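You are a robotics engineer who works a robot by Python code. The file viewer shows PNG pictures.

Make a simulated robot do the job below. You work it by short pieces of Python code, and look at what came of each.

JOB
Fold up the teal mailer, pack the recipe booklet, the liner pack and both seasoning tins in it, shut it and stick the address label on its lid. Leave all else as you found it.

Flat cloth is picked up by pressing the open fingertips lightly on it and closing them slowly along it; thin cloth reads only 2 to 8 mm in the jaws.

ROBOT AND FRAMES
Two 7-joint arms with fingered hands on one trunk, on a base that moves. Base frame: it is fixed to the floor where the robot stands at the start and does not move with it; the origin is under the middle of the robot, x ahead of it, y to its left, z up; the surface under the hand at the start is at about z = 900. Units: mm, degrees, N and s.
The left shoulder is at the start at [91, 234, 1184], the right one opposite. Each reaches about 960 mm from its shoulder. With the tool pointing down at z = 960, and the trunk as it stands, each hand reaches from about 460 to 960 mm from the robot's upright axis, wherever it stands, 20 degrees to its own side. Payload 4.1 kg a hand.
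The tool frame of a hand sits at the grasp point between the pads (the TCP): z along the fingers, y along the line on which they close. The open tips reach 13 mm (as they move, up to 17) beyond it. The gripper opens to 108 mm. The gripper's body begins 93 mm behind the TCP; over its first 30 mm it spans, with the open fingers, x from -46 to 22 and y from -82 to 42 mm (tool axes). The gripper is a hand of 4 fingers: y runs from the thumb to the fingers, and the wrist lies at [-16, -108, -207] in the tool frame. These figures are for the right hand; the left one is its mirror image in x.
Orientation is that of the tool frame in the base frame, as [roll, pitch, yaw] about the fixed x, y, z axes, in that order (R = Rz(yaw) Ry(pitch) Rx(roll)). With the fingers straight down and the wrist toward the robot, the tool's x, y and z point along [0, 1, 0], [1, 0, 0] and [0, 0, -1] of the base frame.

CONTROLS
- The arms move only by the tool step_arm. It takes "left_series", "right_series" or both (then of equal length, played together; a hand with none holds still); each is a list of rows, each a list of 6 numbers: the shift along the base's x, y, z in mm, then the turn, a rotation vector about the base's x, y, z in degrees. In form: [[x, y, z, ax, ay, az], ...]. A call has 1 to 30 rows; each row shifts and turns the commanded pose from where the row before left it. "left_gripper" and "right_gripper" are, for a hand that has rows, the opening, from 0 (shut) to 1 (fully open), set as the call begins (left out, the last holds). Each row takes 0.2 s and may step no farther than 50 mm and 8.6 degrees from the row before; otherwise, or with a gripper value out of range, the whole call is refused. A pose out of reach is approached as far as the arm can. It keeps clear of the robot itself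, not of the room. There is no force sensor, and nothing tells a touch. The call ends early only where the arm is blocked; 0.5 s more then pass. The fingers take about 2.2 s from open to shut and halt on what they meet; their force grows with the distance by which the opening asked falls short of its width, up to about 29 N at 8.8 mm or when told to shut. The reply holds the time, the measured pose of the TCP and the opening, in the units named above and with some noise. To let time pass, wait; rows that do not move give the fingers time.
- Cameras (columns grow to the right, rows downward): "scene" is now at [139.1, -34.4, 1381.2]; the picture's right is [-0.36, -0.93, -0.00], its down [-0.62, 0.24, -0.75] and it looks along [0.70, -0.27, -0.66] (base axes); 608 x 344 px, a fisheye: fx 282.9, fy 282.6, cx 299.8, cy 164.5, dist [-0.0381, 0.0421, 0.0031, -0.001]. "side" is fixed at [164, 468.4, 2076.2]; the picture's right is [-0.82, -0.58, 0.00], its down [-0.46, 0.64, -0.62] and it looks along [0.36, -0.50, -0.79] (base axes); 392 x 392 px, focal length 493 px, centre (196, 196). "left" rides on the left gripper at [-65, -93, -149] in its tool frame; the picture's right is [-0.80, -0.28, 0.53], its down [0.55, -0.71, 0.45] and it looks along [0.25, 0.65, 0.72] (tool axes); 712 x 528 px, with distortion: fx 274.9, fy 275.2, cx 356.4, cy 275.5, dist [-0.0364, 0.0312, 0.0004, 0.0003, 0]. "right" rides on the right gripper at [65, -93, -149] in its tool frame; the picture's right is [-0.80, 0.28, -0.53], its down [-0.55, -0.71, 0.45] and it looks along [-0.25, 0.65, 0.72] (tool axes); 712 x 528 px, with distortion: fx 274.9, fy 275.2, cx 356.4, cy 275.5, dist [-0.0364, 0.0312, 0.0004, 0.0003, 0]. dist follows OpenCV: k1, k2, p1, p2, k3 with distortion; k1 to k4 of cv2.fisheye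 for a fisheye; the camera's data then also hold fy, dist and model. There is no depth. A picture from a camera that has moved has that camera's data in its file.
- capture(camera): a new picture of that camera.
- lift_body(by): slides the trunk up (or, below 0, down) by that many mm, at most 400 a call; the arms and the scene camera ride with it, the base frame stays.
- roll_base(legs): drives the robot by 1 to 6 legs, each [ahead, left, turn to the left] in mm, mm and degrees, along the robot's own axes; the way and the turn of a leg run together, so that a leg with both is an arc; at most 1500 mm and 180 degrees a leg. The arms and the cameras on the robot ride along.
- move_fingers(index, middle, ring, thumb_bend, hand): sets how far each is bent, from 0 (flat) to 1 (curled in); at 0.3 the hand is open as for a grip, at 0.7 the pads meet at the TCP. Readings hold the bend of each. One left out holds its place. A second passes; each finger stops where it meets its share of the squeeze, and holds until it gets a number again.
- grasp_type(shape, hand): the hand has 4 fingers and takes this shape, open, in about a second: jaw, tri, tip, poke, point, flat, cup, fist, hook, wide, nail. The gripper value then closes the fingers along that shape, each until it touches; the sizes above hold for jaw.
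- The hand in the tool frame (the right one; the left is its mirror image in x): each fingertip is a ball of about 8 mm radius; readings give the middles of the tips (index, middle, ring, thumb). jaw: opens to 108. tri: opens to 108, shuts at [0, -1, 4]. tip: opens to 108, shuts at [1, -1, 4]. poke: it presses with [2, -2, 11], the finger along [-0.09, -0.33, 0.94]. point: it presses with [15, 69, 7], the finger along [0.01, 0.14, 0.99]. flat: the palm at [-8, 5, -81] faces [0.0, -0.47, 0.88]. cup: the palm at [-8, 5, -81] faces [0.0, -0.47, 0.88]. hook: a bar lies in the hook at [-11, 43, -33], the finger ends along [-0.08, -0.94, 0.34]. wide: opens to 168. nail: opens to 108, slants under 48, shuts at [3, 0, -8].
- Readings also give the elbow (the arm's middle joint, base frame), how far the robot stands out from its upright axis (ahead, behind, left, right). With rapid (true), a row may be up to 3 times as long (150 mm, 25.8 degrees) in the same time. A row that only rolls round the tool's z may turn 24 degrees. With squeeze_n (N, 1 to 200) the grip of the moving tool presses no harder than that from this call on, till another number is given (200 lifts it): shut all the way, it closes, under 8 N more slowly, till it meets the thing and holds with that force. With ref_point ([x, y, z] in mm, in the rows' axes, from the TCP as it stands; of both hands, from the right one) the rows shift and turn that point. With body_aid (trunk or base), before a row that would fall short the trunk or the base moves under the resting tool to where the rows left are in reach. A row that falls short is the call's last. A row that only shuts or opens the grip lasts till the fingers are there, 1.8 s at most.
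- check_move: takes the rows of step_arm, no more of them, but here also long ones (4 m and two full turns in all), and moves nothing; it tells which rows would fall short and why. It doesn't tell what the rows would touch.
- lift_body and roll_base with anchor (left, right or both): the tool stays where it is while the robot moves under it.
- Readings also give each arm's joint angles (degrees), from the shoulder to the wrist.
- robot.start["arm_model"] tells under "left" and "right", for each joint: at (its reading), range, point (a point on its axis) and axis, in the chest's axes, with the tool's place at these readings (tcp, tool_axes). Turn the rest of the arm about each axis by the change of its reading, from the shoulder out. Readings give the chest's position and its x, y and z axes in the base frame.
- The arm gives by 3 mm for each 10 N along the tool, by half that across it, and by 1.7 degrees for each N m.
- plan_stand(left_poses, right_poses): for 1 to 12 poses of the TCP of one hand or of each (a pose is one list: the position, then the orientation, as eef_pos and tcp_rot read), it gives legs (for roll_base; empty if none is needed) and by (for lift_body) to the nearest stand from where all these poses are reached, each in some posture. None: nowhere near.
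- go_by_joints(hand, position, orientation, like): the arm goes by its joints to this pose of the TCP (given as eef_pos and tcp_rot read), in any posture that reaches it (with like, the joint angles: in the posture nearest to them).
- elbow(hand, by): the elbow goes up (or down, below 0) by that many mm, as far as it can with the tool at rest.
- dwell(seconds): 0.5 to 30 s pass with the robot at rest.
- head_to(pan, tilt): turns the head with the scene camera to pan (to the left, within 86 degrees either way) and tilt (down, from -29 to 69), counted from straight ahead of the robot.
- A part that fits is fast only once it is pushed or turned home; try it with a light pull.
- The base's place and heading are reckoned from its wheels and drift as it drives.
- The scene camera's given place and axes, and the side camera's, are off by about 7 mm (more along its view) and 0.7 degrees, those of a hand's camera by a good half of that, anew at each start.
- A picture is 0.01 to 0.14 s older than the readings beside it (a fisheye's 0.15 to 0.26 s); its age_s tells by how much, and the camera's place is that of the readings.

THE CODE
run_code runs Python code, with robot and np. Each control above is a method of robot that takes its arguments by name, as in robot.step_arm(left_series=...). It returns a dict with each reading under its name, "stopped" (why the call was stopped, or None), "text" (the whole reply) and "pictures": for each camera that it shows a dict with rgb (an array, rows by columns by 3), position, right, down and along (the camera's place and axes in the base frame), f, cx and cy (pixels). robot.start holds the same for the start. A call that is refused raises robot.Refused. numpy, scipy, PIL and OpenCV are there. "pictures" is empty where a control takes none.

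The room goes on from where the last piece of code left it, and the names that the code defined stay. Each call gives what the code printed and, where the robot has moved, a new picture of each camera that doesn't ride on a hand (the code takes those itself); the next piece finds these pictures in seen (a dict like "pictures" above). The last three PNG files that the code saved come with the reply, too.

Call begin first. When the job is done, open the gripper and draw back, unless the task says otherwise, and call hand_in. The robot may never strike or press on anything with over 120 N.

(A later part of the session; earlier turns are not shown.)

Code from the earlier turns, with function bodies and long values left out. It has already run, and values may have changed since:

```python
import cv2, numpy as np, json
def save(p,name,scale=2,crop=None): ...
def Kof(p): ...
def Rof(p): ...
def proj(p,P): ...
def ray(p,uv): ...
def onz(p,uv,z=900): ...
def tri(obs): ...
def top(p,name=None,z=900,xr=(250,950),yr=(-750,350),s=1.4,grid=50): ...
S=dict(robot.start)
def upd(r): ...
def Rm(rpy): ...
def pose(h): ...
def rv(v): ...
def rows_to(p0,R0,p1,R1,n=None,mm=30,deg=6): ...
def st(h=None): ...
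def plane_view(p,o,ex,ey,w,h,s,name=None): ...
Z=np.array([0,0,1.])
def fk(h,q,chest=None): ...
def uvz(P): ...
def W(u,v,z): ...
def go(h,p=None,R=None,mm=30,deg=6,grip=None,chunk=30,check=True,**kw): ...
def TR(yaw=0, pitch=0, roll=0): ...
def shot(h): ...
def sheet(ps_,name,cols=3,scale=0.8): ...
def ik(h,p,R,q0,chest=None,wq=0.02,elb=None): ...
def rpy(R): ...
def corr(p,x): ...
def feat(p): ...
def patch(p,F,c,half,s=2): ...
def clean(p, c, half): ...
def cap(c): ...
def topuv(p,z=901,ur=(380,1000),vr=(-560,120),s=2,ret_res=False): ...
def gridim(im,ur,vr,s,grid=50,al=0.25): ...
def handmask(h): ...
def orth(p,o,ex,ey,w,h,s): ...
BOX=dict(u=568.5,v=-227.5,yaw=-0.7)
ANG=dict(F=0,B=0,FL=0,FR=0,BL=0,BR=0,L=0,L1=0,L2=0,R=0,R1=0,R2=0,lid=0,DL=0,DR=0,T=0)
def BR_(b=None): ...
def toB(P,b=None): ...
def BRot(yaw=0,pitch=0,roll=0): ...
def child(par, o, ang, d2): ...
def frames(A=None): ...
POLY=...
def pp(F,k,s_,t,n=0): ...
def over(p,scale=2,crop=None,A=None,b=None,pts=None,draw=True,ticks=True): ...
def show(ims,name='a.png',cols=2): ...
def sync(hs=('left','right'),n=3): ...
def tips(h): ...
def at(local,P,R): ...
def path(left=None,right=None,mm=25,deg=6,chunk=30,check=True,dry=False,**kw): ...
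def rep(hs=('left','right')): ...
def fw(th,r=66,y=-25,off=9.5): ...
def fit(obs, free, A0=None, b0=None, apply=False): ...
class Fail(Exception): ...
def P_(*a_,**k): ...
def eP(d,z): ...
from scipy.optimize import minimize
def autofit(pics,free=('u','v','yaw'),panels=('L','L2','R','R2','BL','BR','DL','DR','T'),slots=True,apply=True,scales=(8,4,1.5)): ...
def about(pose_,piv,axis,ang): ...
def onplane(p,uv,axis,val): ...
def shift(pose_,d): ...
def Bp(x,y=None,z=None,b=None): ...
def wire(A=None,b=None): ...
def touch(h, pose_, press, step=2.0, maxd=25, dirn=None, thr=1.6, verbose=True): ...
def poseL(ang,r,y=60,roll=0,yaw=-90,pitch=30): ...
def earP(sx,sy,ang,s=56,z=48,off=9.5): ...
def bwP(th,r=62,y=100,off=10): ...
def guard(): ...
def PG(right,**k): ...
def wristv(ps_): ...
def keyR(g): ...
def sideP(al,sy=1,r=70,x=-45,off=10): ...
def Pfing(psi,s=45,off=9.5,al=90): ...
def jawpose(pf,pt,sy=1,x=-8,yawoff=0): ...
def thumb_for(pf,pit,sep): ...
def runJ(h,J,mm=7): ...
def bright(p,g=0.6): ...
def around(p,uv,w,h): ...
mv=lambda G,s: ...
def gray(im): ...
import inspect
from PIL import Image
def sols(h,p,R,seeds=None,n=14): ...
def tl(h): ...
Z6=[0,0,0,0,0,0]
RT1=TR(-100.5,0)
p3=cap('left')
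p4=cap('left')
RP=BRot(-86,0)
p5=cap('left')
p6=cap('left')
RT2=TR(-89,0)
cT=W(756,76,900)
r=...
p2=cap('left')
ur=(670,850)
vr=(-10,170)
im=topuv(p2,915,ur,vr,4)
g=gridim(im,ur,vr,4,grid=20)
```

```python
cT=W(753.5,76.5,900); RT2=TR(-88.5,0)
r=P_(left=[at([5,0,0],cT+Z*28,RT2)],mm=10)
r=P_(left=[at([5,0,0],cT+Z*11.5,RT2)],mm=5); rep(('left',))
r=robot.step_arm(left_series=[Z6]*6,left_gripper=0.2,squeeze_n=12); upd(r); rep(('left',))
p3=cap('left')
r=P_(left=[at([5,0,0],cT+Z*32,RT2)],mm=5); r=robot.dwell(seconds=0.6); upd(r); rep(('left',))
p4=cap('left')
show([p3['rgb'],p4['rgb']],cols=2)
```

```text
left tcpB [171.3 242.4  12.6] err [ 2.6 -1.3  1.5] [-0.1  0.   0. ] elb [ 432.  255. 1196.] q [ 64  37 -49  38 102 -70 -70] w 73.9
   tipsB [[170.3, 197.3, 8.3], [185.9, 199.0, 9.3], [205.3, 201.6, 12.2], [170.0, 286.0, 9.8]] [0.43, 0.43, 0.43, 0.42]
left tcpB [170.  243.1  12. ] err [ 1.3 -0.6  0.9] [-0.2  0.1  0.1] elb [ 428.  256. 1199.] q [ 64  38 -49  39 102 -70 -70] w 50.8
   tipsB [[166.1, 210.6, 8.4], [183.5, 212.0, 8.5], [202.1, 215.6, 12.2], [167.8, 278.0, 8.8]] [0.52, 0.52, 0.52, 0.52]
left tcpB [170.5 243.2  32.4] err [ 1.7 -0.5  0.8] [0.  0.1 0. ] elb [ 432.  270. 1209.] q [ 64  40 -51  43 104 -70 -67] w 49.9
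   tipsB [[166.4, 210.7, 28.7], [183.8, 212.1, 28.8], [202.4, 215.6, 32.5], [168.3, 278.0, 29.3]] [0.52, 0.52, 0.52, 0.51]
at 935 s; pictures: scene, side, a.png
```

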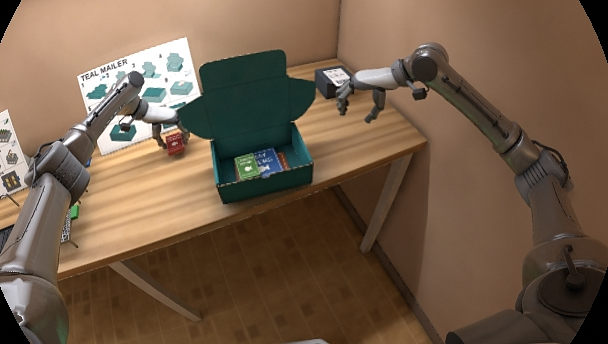

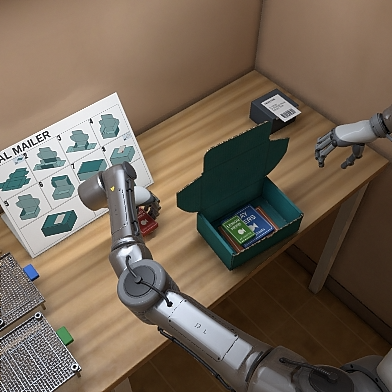

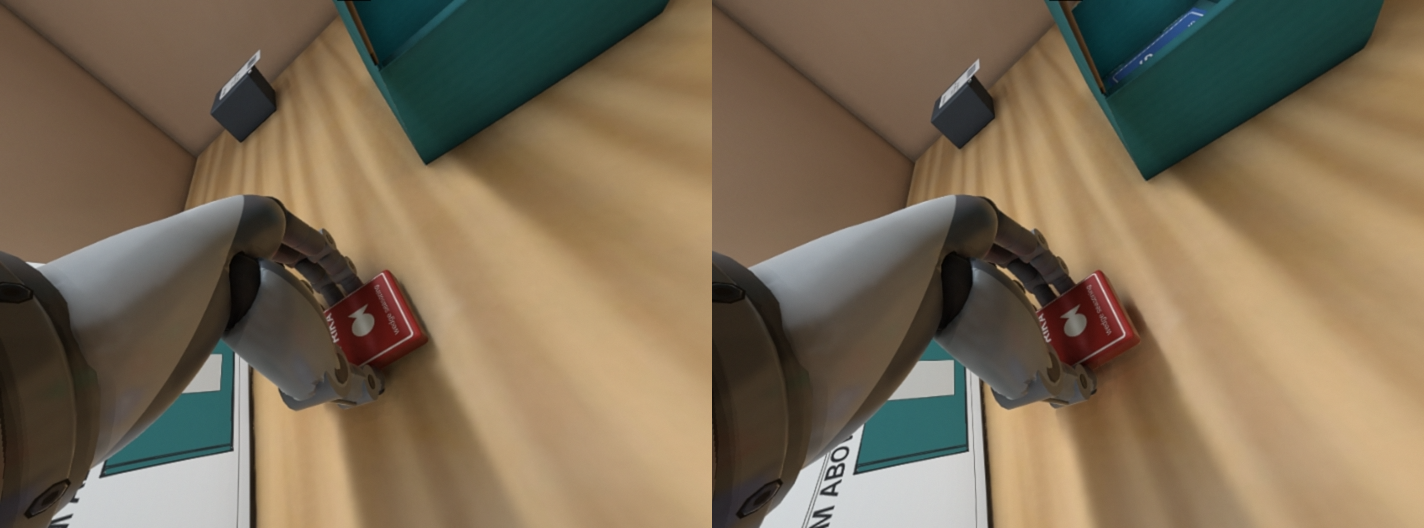

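```python
r=P_(left=[(W(745,165,960),RT2),(W(600,170,990),TR(-88,0)),(Bp(-12,260,125),BRot(-86,0)),(Bp(-10,150,125),RP),(Bp(-5,-42,125),RP)],mm=18,deg=3); rep(('left',))
r=P_(left=[(Bp(-4,-42,55),RP)],mm=10); rep(('left',))
p5=cap('left')
r=P_(left=[(Bp(-4,-42,34.5),RP)],mm=4); rep(('left',))
p6=cap('left')
show([p5['rgb'],p6['rgb']],cols=2)
```

```text
left tcpB [ -3.6 -44.4 124.3] err [ 1.4 -2.4 -0.7] [-0.1 -0.3  0.1] elb [ 436.  242. 1223.] q [ 68  37 -62  96  82 -58  -9] w 49.1
   tipsB [[-9.5, -75.3, 119.1], [7.6, -75.9, 120.4], [25.8, -69.7, 124.2], [-3.2, -9.5, 121.2]] [0.52, 0.52, 0.55, 0.52]
left tcpB [ -2.8 -42.3  56.7] err [ 1.2 -0.3  1.7] [-0.1 -0.3  0.1] elb [ 424.  236. 1184.] q [ 63  35 -65  92  78 -54 -12] w 49.0
   tipsB [[-8.7, -73.2, 51.5], [8.4, -73.7, 52.8], [26.6, -67.6, 56.6], [-2.4, -7.3, 53.6]] [0.52, 0.52, 0.55, 0.52]
left tcpB [ -3.4 -45.3  42.9] err [ 0.6 -3.3  8.4] [-1.  -0.8 -0.1] elb [ 423.  236. 1172.] q [ 62  34 -65  91  77 -52 -13] w 49.7
   tipsB [[-9.2, -76.8, 39.4], [7.7, -76.8, 39.6], [25.2, -70.8, 44.4], [-3.3, -9.1, 39.4]] [0.53, 0.52, 0.56, 0.52]
at 949 s; pictures: scene, side, a.png
```

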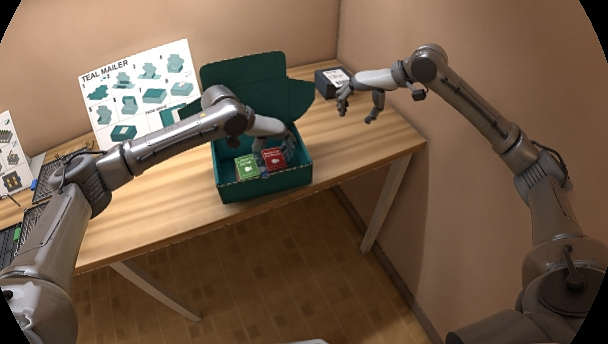

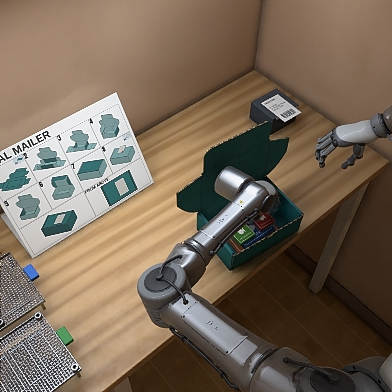

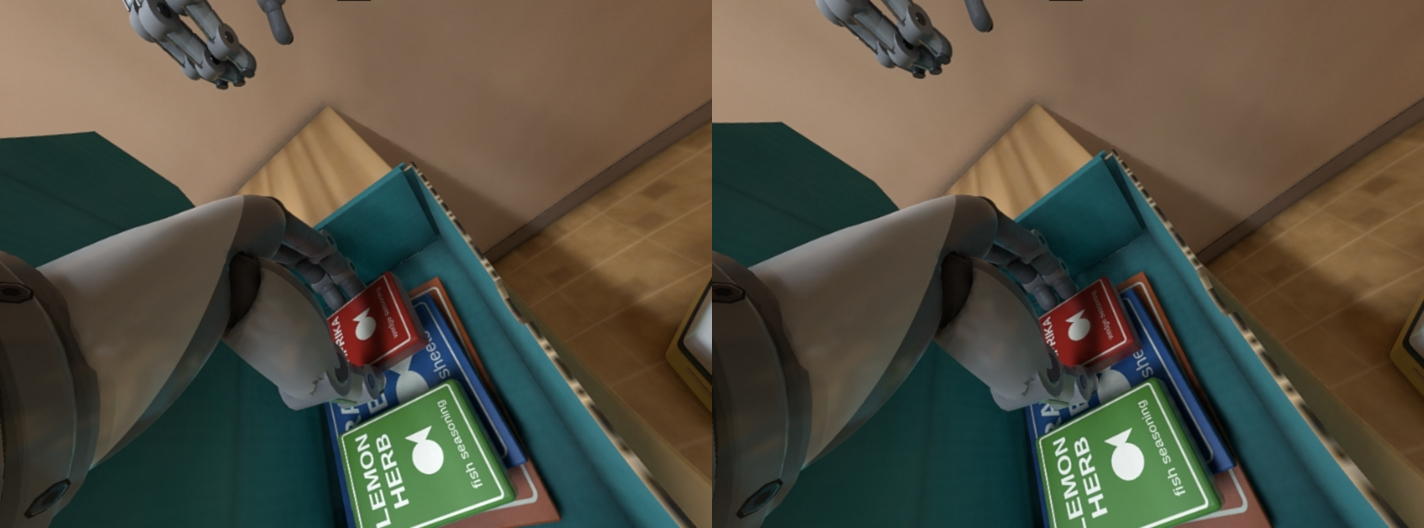

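```python
r=P_(left=[(Bp(-4,-42,38.5),RP)],mm=4); rep(('left',))
r=robot.step_arm(left_series=[Z6]*5,left_gripper=0.56); upd(r); rep(('left',))
p5=cap('left')
r=P_(left=[(Bp(-4,-42,65),RP)],mm=5); r=P_(left=[(Bp(-15,-30,140),RP)],mm=15); rep(('left',))
p6=cap('left')
show([p5['rgb'],p6['rgb']],cols=2)
```

```text
left tcpB [ -3.3 -45.3  43.4] err [ 0.7 -3.3  4.9] [-0.7 -0.7 -0.1] elb [ 423.  236. 1172.] q [ 62  34 -65  91  77 -52 -13] w 49.6
   tipsB [[-9.1, -76.8, 39.8], [7.8, -76.8, 39.9], [25.3, -70.8, 44.8], [-3.2, -9.1, 40.0]] [0.53, 0.52, 0.56, 0.52]
left tcpB [ -2.6 -43.9  38. ] err [ 1.4 -1.9 -0.5] [-0.1 -0.3  0. ] elb [ 425.  235. 1171.] q [ 62  34 -65  91  77 -53 -13] w 60.4
   tipsB [[-7.9, -81.7, 33.7], [8.7, -81.1, 33.9], [28.5, -79.6, 38.7], [-1.2, -5.2, 35.6]] [0.48, 0.48, 0.48, 0.47]
left tcpB [-14.3 -33.  139.2] err [ 0.7 -3.  -0.8] [-0.2 -0.3 -0. ] elb [ 438.  254. 1228.] q [ 68  40 -61 100  82 -59  -7] w 60.1
   tipsB [[-19.7, -70.8, 134.9], [-2.9, -69.9, 136.0], [16.7, -68.7, 140.0], [-13.0, 5.7, 136.8]] [0.48, 0.48, 0.48, 0.47]
at 955 s; pictures: scene, side, a.png
```

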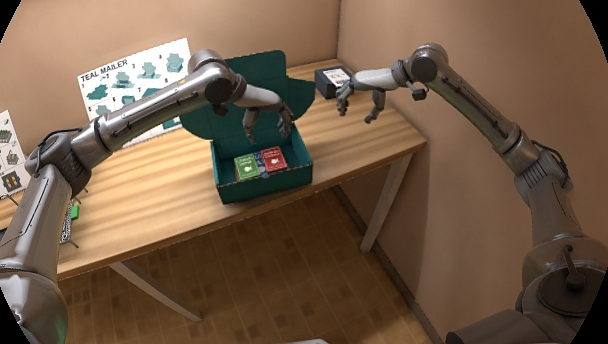

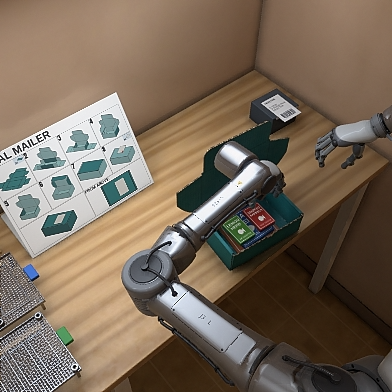

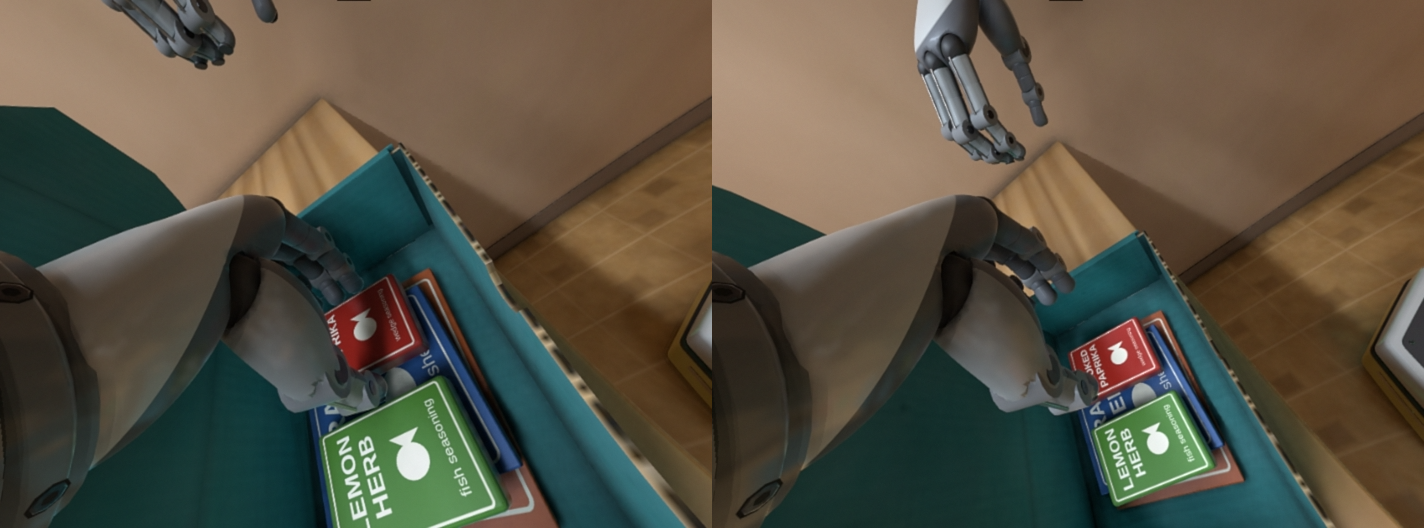

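```python
r=P_(left=[(Bp(-20,150,160),BRot(-80,0)),(Bp(-30,260,170),BRot(-70,10))],mm=25,deg=4,squeeze_n=200); rep()
pl=cap('left'); pr=cap('right'); ps=cap('scene'); pd=cap('side')
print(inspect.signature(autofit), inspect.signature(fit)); print(BOX,ANG)
show([over(pl,scale=1.35),over(pr,scale=1.35)],cols=2)
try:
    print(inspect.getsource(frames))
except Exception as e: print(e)
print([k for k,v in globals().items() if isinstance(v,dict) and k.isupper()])
```

```text
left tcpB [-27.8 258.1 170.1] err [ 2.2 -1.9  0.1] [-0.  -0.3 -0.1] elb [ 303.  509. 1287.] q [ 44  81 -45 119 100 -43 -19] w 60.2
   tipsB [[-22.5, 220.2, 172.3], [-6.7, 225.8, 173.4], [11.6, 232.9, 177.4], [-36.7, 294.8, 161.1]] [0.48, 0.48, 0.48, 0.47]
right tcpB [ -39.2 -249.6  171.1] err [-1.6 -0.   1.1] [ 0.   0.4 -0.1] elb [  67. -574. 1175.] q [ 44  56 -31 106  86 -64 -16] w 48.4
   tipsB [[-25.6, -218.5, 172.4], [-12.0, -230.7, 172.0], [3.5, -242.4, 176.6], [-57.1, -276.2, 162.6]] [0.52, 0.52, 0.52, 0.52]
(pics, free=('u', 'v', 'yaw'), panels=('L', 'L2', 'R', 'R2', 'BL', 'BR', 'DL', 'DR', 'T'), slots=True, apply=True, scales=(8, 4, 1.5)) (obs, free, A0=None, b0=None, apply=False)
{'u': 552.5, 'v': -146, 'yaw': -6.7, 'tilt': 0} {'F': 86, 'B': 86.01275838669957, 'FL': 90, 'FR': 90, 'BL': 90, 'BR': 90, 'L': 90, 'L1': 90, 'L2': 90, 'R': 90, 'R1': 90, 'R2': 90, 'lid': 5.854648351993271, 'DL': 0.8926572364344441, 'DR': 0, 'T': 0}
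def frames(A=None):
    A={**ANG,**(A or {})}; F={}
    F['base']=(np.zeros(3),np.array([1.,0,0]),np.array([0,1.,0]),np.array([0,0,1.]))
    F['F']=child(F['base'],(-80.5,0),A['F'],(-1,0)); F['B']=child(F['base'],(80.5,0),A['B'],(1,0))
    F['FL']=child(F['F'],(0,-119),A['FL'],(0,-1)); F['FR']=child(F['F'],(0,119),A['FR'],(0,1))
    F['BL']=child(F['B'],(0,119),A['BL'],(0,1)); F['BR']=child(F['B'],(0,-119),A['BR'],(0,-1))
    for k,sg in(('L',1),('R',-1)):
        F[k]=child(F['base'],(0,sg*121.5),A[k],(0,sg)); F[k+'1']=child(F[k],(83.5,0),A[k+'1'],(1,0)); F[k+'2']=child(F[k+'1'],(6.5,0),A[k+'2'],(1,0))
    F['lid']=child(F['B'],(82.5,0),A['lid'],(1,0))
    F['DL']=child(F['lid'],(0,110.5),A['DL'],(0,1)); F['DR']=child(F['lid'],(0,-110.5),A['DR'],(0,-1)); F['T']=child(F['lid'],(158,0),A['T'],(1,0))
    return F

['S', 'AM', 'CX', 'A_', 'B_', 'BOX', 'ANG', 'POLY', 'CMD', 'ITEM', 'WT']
at 958 s; pictures: scene, side, a.png
```

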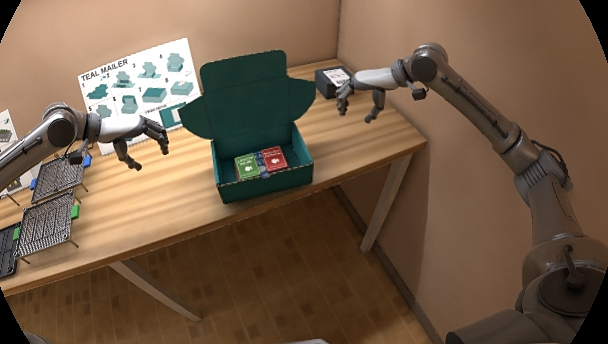

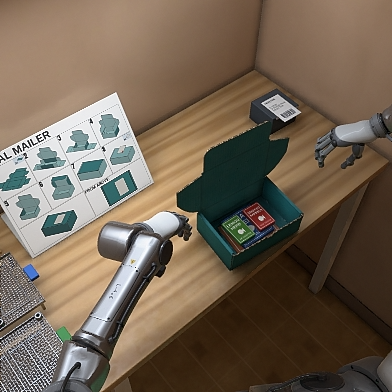

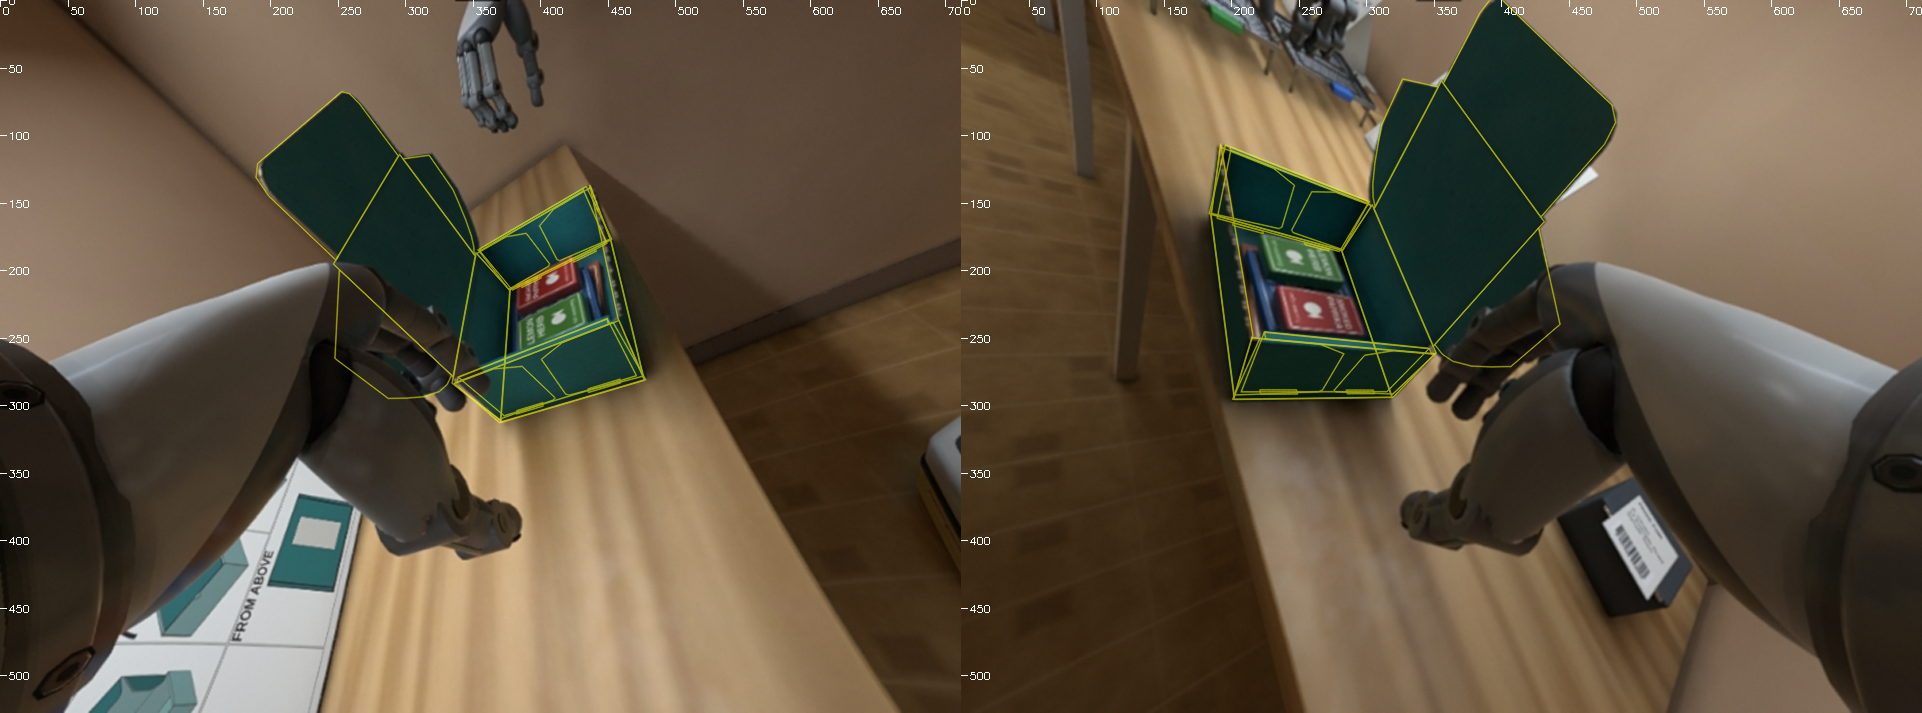

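```python
A_fit,_=autofit([pl,pr,ps],free=('u','v','yaw','lid','B'),panels=('DL','DR','T'),slots=False,apply=False,scales=(4,1.5))
HX,HZ=82.5,82.5
def lidB(be,a_,y,n=0):
    b_=np.radians(be); return np.array([HX-a_*np.cos(b_)+n*np.sin(b_),y,HZ+a_*np.sin(b_)+n*np.cos(b_)])
def flapB(be,side,phi,a_,s,off=9.5):
    f=np.radians(phi); return lidB(be,a_,side*(110.5+s*np.cos(f)+off*np.sin(f)),-s*np.sin(f)+off*np.cos(f))
def cornerR(side,bh,pitch,dy=0): return rv(BR_()[:,1]*bh)@BRot(-90*side+dy,pitch)
def loc(h,f,g):
    w=(108*g+15.5)/2; m=1 if h=='left' else -1
    return np.array({'i':[-8.5*m,w,4],'m':[10*m,w,4],'r':[28*m,w,0],'t':[5*m,-w,3]}[f])
def trace(h,poses,q0,elb=None,name=''):
    q=np.array(q0,float); print(name)
    for p,R in poses:
        q,e=ik(h,p,R,q,elb=elb); J=fk(h,q)[2]
        print('  e%.1f'%e,np.round(q).astype(int),'elb',uvz(J[3]).round(),'wr',uvz(J[5]).round())
qL=S['left_joint angles']; qR=S['right_joint angles']
trace('left',[at(loc('left','i',0.7),Bp(flapB(90,1,ph,90,55)),BRot(-55,25)) for ph in (0,30,60,90)],qL,name='DL fold')
trace('right',[at(loc('right','i',0.7),Bp(flapB(90,-1,ph,90,55)),BRot(55,25)) for ph in (0,30,60,90)],qR,name='DR fold')
trace('left',[at(loc('left','t',0.36),Bp(flapB(be,1,90,110,38)),cornerR(1,be,58)) for be in (90,75,60,45,30,15,0)],qL,name='L corner')
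trace('right',[at(loc('right','t',0.36),Bp(flapB(be,-1,90,110,38)),cornerR(-1,be,58)) for be in (90,75,60,45,30,15,0)],qR,name='R corner')
trace('right',[at(loc('right','i',0.7),Bp(flapB(be,-1,90,110,38)),BRot(55,25)) for be in (90,75,60,45,30)],qR,name='R poke')
```

```text
autofit {'u': np.float64(540.2), 'v': np.float64(-144.6), 'yaw': np.float64(-7.3), 'lid': np.float64(11.5), 'B': np.float64(79.3)}
DL fold
  e0.0 [ 40  66 -42 108  75 -31   0] elb [ 335.  465. 1192.] wr [ 577.  221. 1199.]
  e0.0 [ 36  67 -40 114  69 -31   6] elb [ 320.  478. 1186.] wr [ 548.  221. 1199.]
  e0.0 [ 33  65 -38 119  61 -33  12] elb [ 313.  478. 1170.] wr [ 522.  208. 1199.]
  e0.0 [ 33  62 -38 121  55 -37  17] elb [ 317.  464. 1151.] wr [ 507.  183. 1199.]
DR fold
  e0.0 [ 51  40 -27  79  94 -59 -40] elb [ 152. -503. 1141.] wr [ 491. -508. 1199.]
  e0.0 [ 47  42 -27  88  92 -58 -36] elb [ 126. -518. 1131.] wr [ 463. -502. 1199.]
  e0.0 [ 44  44 -27  95  89 -56 -30] elb [ 109. -524. 1121.] wr [ 441. -483. 1199.]
  e0.0 [ 43  43 -28 100  85 -54 -25] elb [ 106. -521. 1113.] wr [ 432. -455. 1199.]
L corner
  e0.0 [ 45  43 -28  68 140 -59   9] elb [ 379.  343. 1122.] wr [ 679.  183. 1082.]
  e0.0 [ 40  44 -25  76 138 -56  -3] elb [ 360.  360. 1103.] wr [ 653.  186. 1079.]
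  e0.0 [ 35  43 -21  83 135 -55 -16] elb [ 340.  371. 1082.] wr [ 629.  188. 1071.]
  e0.0 [ 31  41 -18  87 133 -56 -30] elb [ 319.  375. 1059.] wr [ 608.  191. 1056.]
  e0.0 [ 27  39 -15  89 130 -58 -45] elb [ 300.  372. 1038.] wr [ 592.  193. 1036.]
  e0.0 [ 24  36 -12  89 128 -62 -61] elb [ 283.  364. 1018.] wr [ 581.  194. 1013.]
  e0.0 [ 22  32 -10  87 126 -66 -78] elb [ 272.  351. 1003.] wr [576. 195. 987.]
R corner
  e16.4 [ 68  15  16  21  90 -96  -1] elb [ 270. -371. 1191.] wr [ 576. -490. 1089.]
  e1.0 [  67   15   19   21   90 -100  -16] elb [ 268. -371. 1186.] wr [ 572. -492. 1080.]
  e0.0 [  55   11   20   46   92 -102  -18] elb [ 233. -359. 1104.] wr [ 550. -489. 1071.]
  e0.0 [  50    9   20   55   94 -103  -30] elb [ 213. -351. 1072.] wr [ 528. -487. 1056.]
  e0.0 [  46    8   21   58   94 -105  -44] elb [ 198. -346. 1051.] wr [ 512. -485. 1036.]
  e0.0 [  44    7   21   58   95 -107  -61] elb [ 188. -343. 1040.] wr [ 501. -483. 1013.]
  e0.0 [  44    8   21   55   94 -108  -80] elb [ 186. -344. 1038.] wr [ 497. -483.  988.]
R poke
  e0.0 [ 47  43 -30  97  87 -54 -25] elb [ 122. -522. 1133.] wr [ 449. -457. 1219.]
  e0.0 [ 43  45 -30 102  86 -53 -23] elb [  98. -530. 1121.] wr [ 422. -454. 1206.]
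  e0.0 [ 39  46 -30 106  84 -51 -23] elb [  75. -535. 1108.] wr [ 400. -452. 1185.]
  e0.0 [ 35  47 -30 108  83 -50 -23] elb [  56. -535. 1094.] wr [ 383. -450. 1160.]
  e0.0 [ 32  46 -31 108  82 -48 -26] elb [  43. -531. 1081.] wr [ 373. -448. 1131.]
at 958 s; pictures: none, as the robot has not moved
```

```python
RH=BRot(88,8)
PG([(Bp(-40,-200,160),BRot(70,10)),(Bp(-38,-118.5,125),RH)],mm=20,deg=4,right_gripper=0.3); rep(('right',))
pr=cap('right')
PG([(Bp(-38,-118.5,66),RH)],mm=10); rep(('right',))
pr2=cap('right')
show([over(pr,scale=1.35),over(pr2,scale=1.35)],cols=2)
```

```text
right tcpB [ -36.8 -120.4  126.2] err [ 1.2 -1.9  1.2] [-0.5  0.2  0.1] elb [ 170. -500. 1160.] q [ 55  39 -38  91  99 -78 -47] w 31.2
   tipsB [[-45.3, -95.6, 124.0], [-26.1, -96.8, 125.3], [-7.6, -96.7, 128.9], [-35.2, -144.1, 119.8]] [0.58, 0.58, 0.58, 0.58]
right tcpB [ -39.3 -119.5   66.5] err [-1.3 -1.   0.5] [-0.6  0.2  0.1] elb [ 160. -489. 1127.] q [ 51  37 -40  89  96 -76 -52] w 31.2
   tipsB [[-47.8, -94.7, 64.2], [-28.6, -95.9, 65.6], [-10.1, -95.8, 69.2], [-37.7, -143.2, 60.1]] [0.58, 0.58, 0.58, 0.58]
at 965 s; pictures: scene, side, a.png
```

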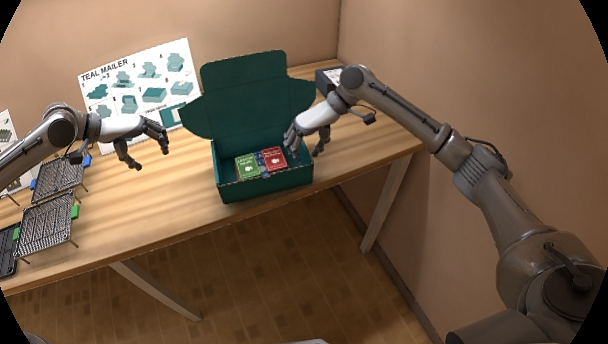

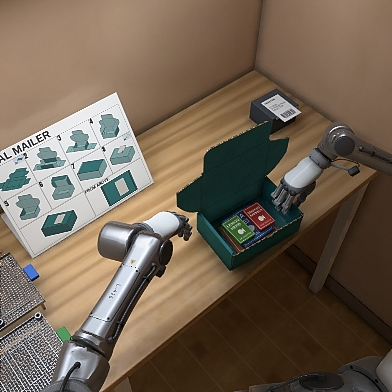

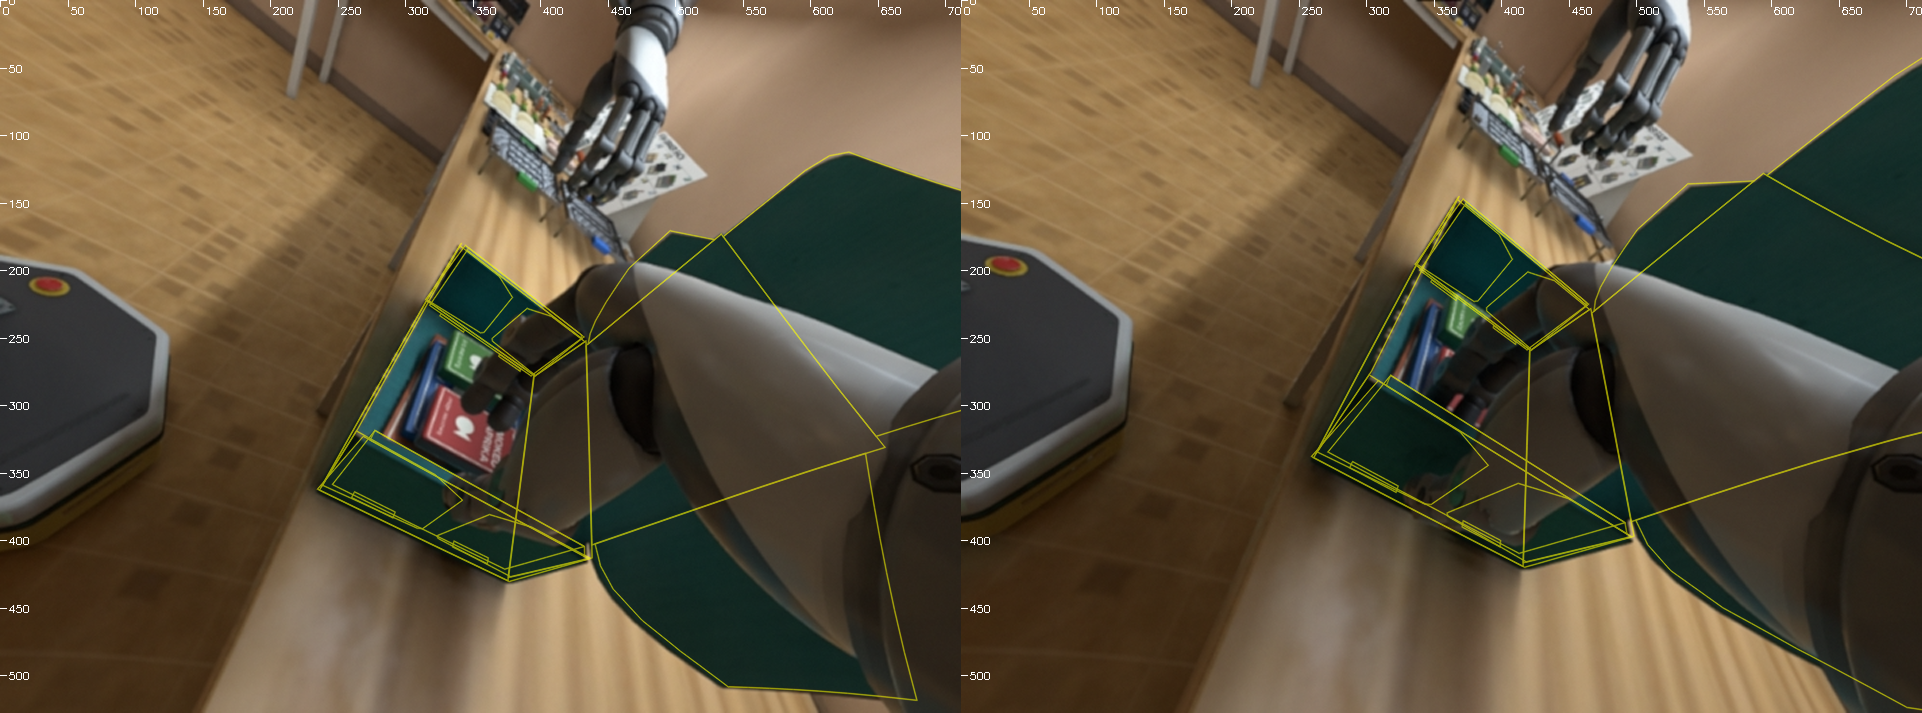

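```python
RH=BRot(89.5,8)
r=P_(right=[(Bp(-38,-117.5,66),RH)],mm=5)
r=robot.step_arm(right_series=[Z6]*6,right_gripper=0.0,squeeze_n=25); upd(r); rep(('right',))
r=P_(right=[(Bp(-38,-117.5,63),RH)],mm=3); rep(('right',))
RDL=BRot(-55,25); iL=loc('left','i',0.7)
r=P_(left=[at(iL,Bp(50,250,180),RDL),at(iL,Bp(108,225,175),RDL),at(iL,Bp(106,168,172),RDL)],mm=18,deg=4,left_gripper=0.7); rep(('left',))
pl=cap('left'); pr=cap('right')
show([over(pl,scale=1.35),over(pr,scale=1.35)],cols=2)
```

```text
right tcpB [ -38.9 -118.6   68.1] err [-0.9 -1.1  2.1] [-0.2 -0.  -0. ] elb [ 166. -487. 1130.] q [ 52  37 -40  88  97 -77 -54] w 0.1
   tipsB [[-48.5, -110.5, 64.4], [-26.8, -110.6, 65.2], [-12.1, -109.4, 68.6], [-38.5, -129.9, 63.9]] [0.68, 0.7, 0.7, 0.67]
right tcpB [ -38.9 -118.6   67.7] err [-0.9 -1.1  4.7] [-0.1 -0.2  0.3] elb [ 166. -485. 1132.] q [ 52  37 -40  88  97 -77 -54] w 0.6
   tipsB [[-48.6, -110.6, 64.0], [-26.9, -110.5, 64.8], [-12.2, -109.2, 68.3], [-38.4, -129.9, 63.5]] [0.68, 0.7, 0.7, 0.67]
left tcpB [ 88.8 208.5 157.5] err [0.4 0.4 1.1] [ 0.3 -0.2  0.1] elb [ 343.  464. 1221.] q [ 46  68 -49 106  79 -26  -1] w 76.5
   tipsB [[106.3, 168.8, 171.7], [120.3, 178.5, 172.2], [135.3, 190.2, 177.5], [69.8, 245.1, 135.1]] [0.42, 0.42, 0.42, 0.42]
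at 972 s; pictures: scene, side, a.png
```

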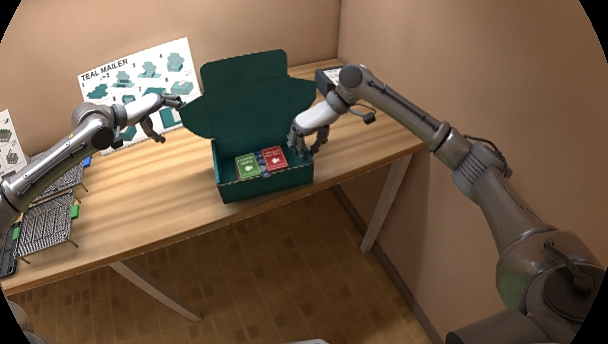

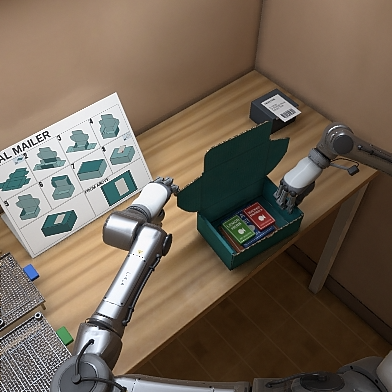

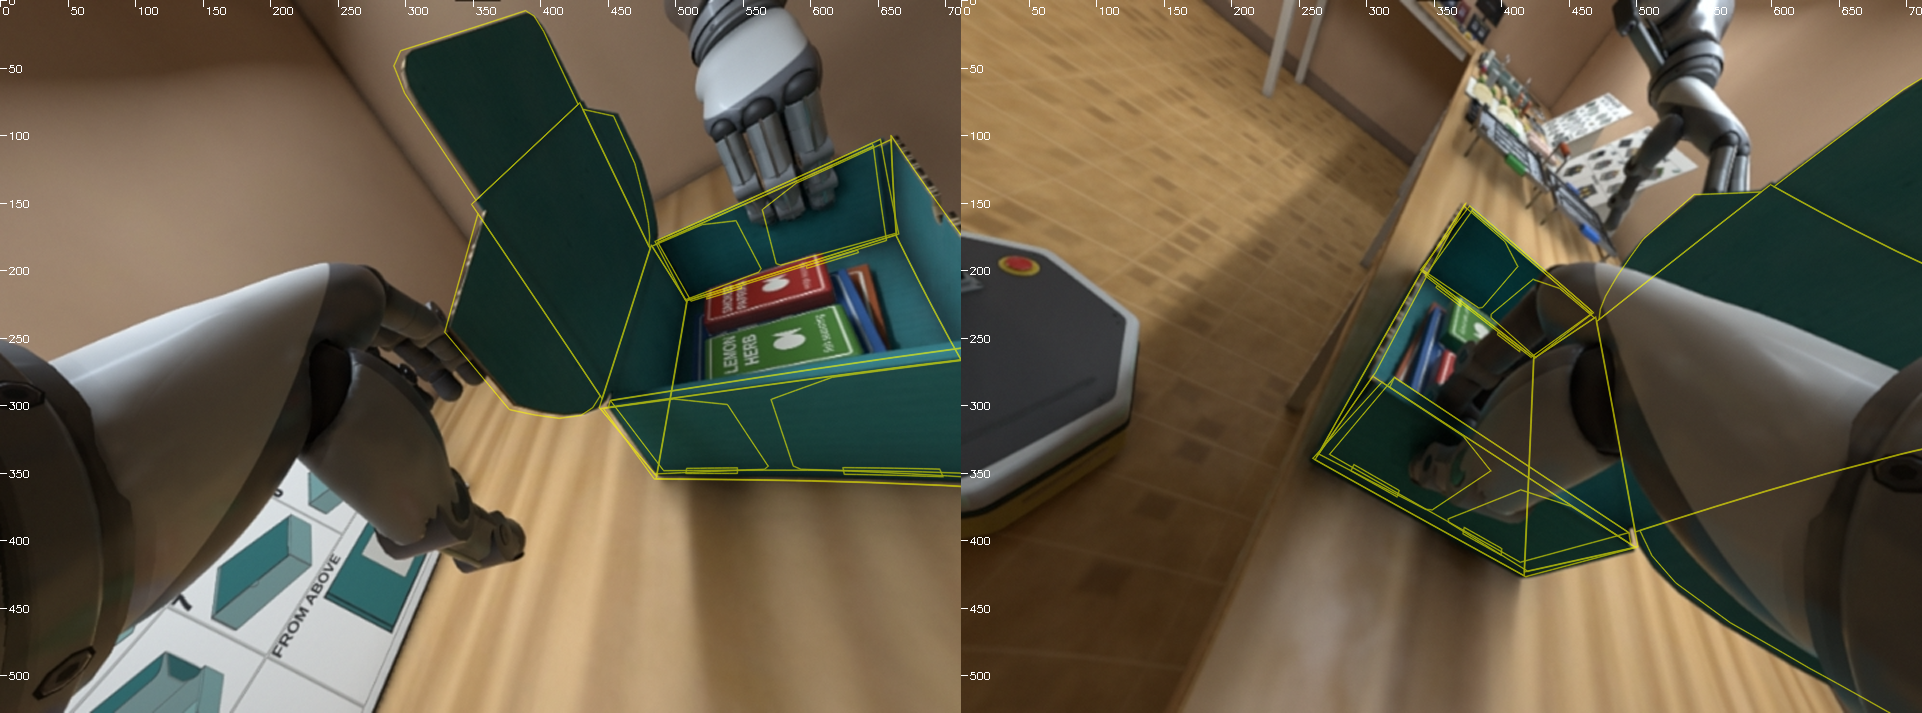

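```python
def dl(ph,dlt,a_=84,s=55): return at(iL,Bp(flapB(90-dlt,1,ph,a_,s)),RDL)
r=P_(left=[dl(0,0),dl(15,7),dl(30,13),dl(45,12)],mm=8,deg=4); rep()
pl=cap('left'); pr=cap('right'); ps=cap('scene')
A1={'DL':45,'lid':16,'B':88}
show([over(pl,scale=1.35,A=A1),over(pr,scale=1.35,A=A1)],cols=2)
```

```text
left tcpB [ 15.6 195.7 144.3] err [-0.3 -0.5  1.9] [-0.  -0.2  0.3] elb [ 304.  490. 1192.] q [ 34  70 -44 120  58 -27  16] w 76.2
   tipsB [[33.4, 156.6, 159.1], [47.2, 165.9, 159.2], [62.2, 177.7, 164.4], [-3.5, 232.1, 121.7]] [0.43, 0.42, 0.42, 0.42]
right tcpB [ -38.9 -118.7   65.7] err [-0.9 -1.2  2.7] [-0.3 -0.2  0.3] elb [ 164. -488. 1133.] q [ 52  37 -41  88  97 -76 -54] w 0.5
   tipsB [[-48.5, -110.7, 62.0], [-28.5, -110.7, 62.5], [-11.1, -109.2, 66.9], [-38.4, -130.0, 61.5]] [0.69, 0.7, 0.7, 0.67]
at 975 s; pictures: scene, side, a.png
```

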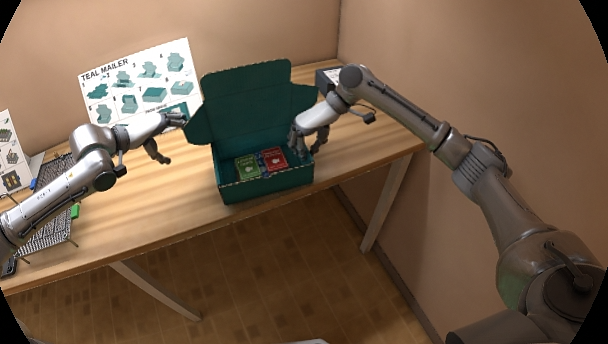

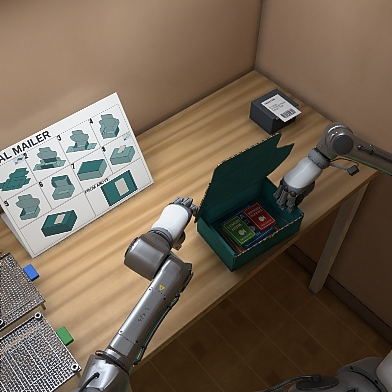

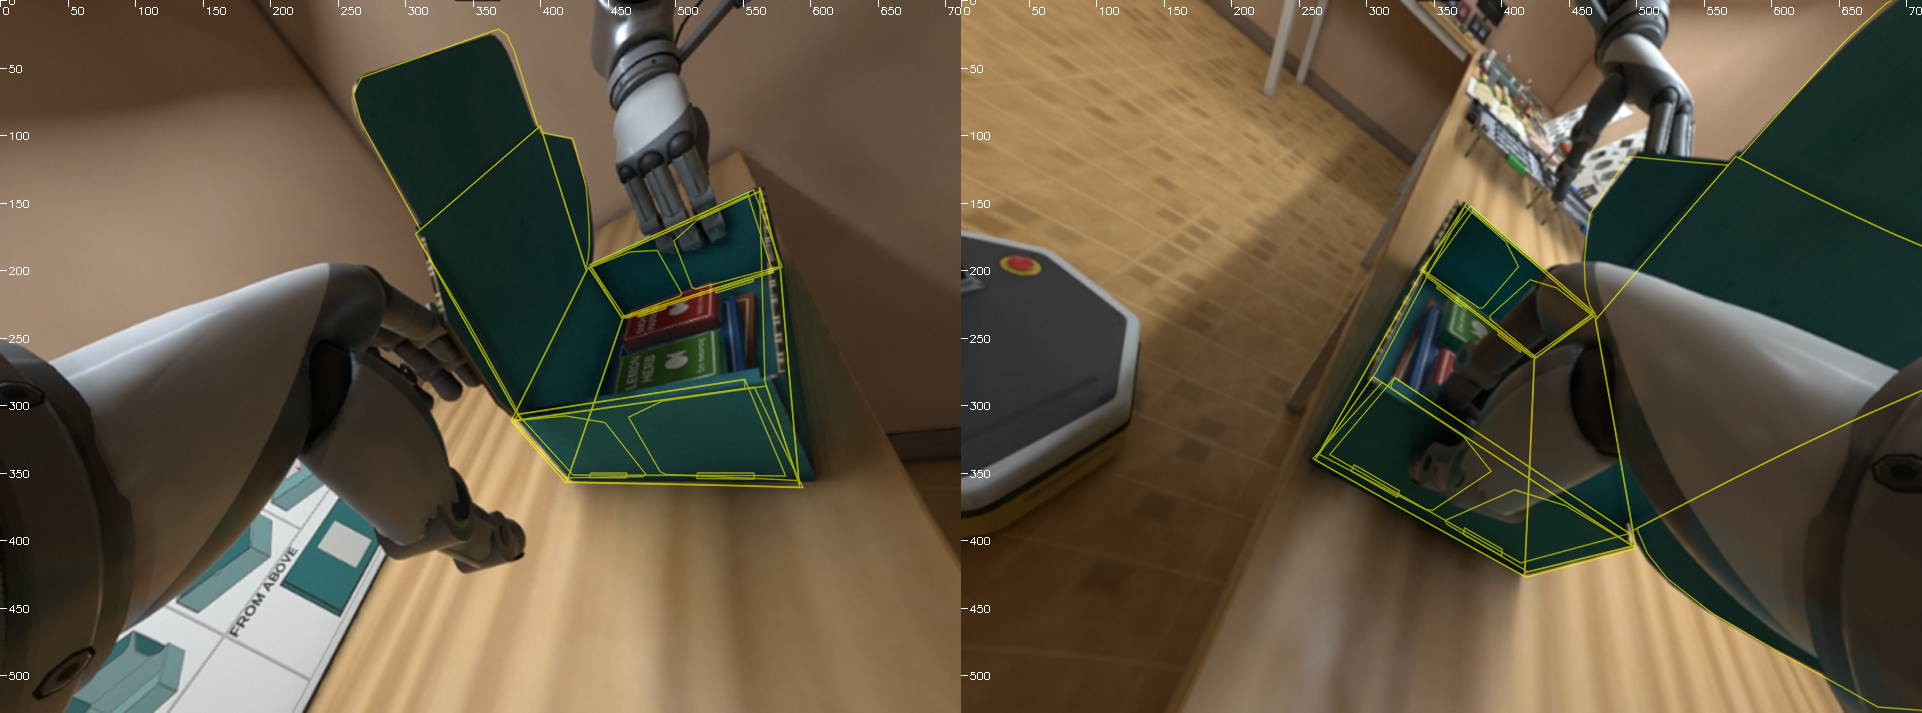

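```python
print(POLY.keys())
def cls(p):
    im=cv2.GaussianBlur(p['rgb'].astype(np.float32),(0,0),0.6); r_,g_,b_=im[...,0],im[...,1],im[...,2]; s=r_+g_+b_+1
    t=((g_+b_)/2-r_)/s*3
    teal=np.clip((t-0.22)/0.15,0,1)*(np.abs(g_-b_)/s*3<0.33)
    bg=np.clip((-t-0.17)/0.1,0,1)*((r_-g_)/s*3<0.45)
    return teal-bg
PAN=('base','F','B','L','L1','R','R1','lid','DL','DR','T')
def dens(P,n=4):
    P=np.array(P,float); return np.concatenate([P[i]+(P[(i+1)%len(P)]-P[i])*np.arange(n)[:,None]/n for i in range(len(P))])
PD={k:dens(POLY[k]) for k in PAN}
def sil(p,A,b,sc=1):
    F=frames(A); h,w=p['rgb'].shape[:2]; M=np.zeros((h,w),np.uint8)
    for k in PAN:
        O,e1,e2,n=F[k]
        for o in(-1.3,1.3):
            P=Bp(O+PD[k][:,:1]*e1+PD[k][:,1:]*e2+o*n,b=b)
            d=P-p['position']; c=(d@p['along'])/np.linalg.norm(d,axis=1)
            P=P[c>0.35]
            if len(P)<3: continue
            uv=proj(p,P); cv2.fillPoly(M,[np.round(np.clip(uv,-3000,3000)*16).astype(np.int32)],255,cv2.LINE_AA,4)
    return M.astype(np.float32)/255
def sfit(pics,free,A0=None,apply=True,step=4,wt=None):
    A0={**ANG,**(A0 or {})}; b0=dict(BOX); C=[cls(p) for p in pics]
    x=np.array([b0[k] if k in b0 else A0[k] for k in free],float)
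    def unpack(x):
        A=dict(A0); b=dict(b0)
        for k,v_ in zip(free,x): (b if k in b else A)[k]=round(float(v_),2)
        return A,b
    # only a band round the start outline counts
    for it,st in enumerate((step,step/2.5)):
        A,b=unpack(x); Ws=[]
        for p,c in zip(pics,C):
            m=(sil(p,A,b)>0.5).astype(np.uint8); k=np.ones((41,41) if it==0 else (13,13),np.uint8)
            Ws.append(c*(cv2.dilate(m,k)-cv2.erode(m,k)))
        def cost(x):
            A,b=unpack(x); return -sum((sil(p,A,b)*w).sum() for p,w in zip(pics,Ws))
        x=minimize(cost,x,method='Nelder-Mead',options=dict(initial_simplex=np.vstack([x,x+np.diag([st*0.3 if k=='yaw' else st for k in free])]),xatol=0.15,fatol=1,maxfev=350)).x
    A,b=unpack(x); print('sfit',{k:round(float(v_),1) for k,v_ in zip(free,x)})
    if apply: ANG.update(A); BOX.update(b)
    return A,b
import time; t0=time.time()
A2,b2=sfit([pl,pr,ps],('u','v','yaw','lid','DL'),A0=A1,apply=False); print(time.time()-t0)
show([over(pl,scale=1.35,A=A2,b=b2),over(pr,scale=1.35,A=A2,b=b2),Image.fromarray(((cls(pl)+1)*127).astype(np.uint8)).convert('RGB'),over(ps,scale=2.5,crop=(150,30,400,230),A=A2,b=b2)],cols=2)
```

```text
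dict_keys(['base', 'F', 'B', 'FL', 'FR', 'BL', 'BR', 'lid', 'DL', 'DR', 'T', 'L', 'L1', 'L2', 'R', 'R1', 'R2'])
sfit {'u': 548.7, 'v': -145.9, 'yaw': -5.8, 'lid': 13.8, 'DL': 40.3}
4.175237417221069
at 975 s; pictures: a.png
```

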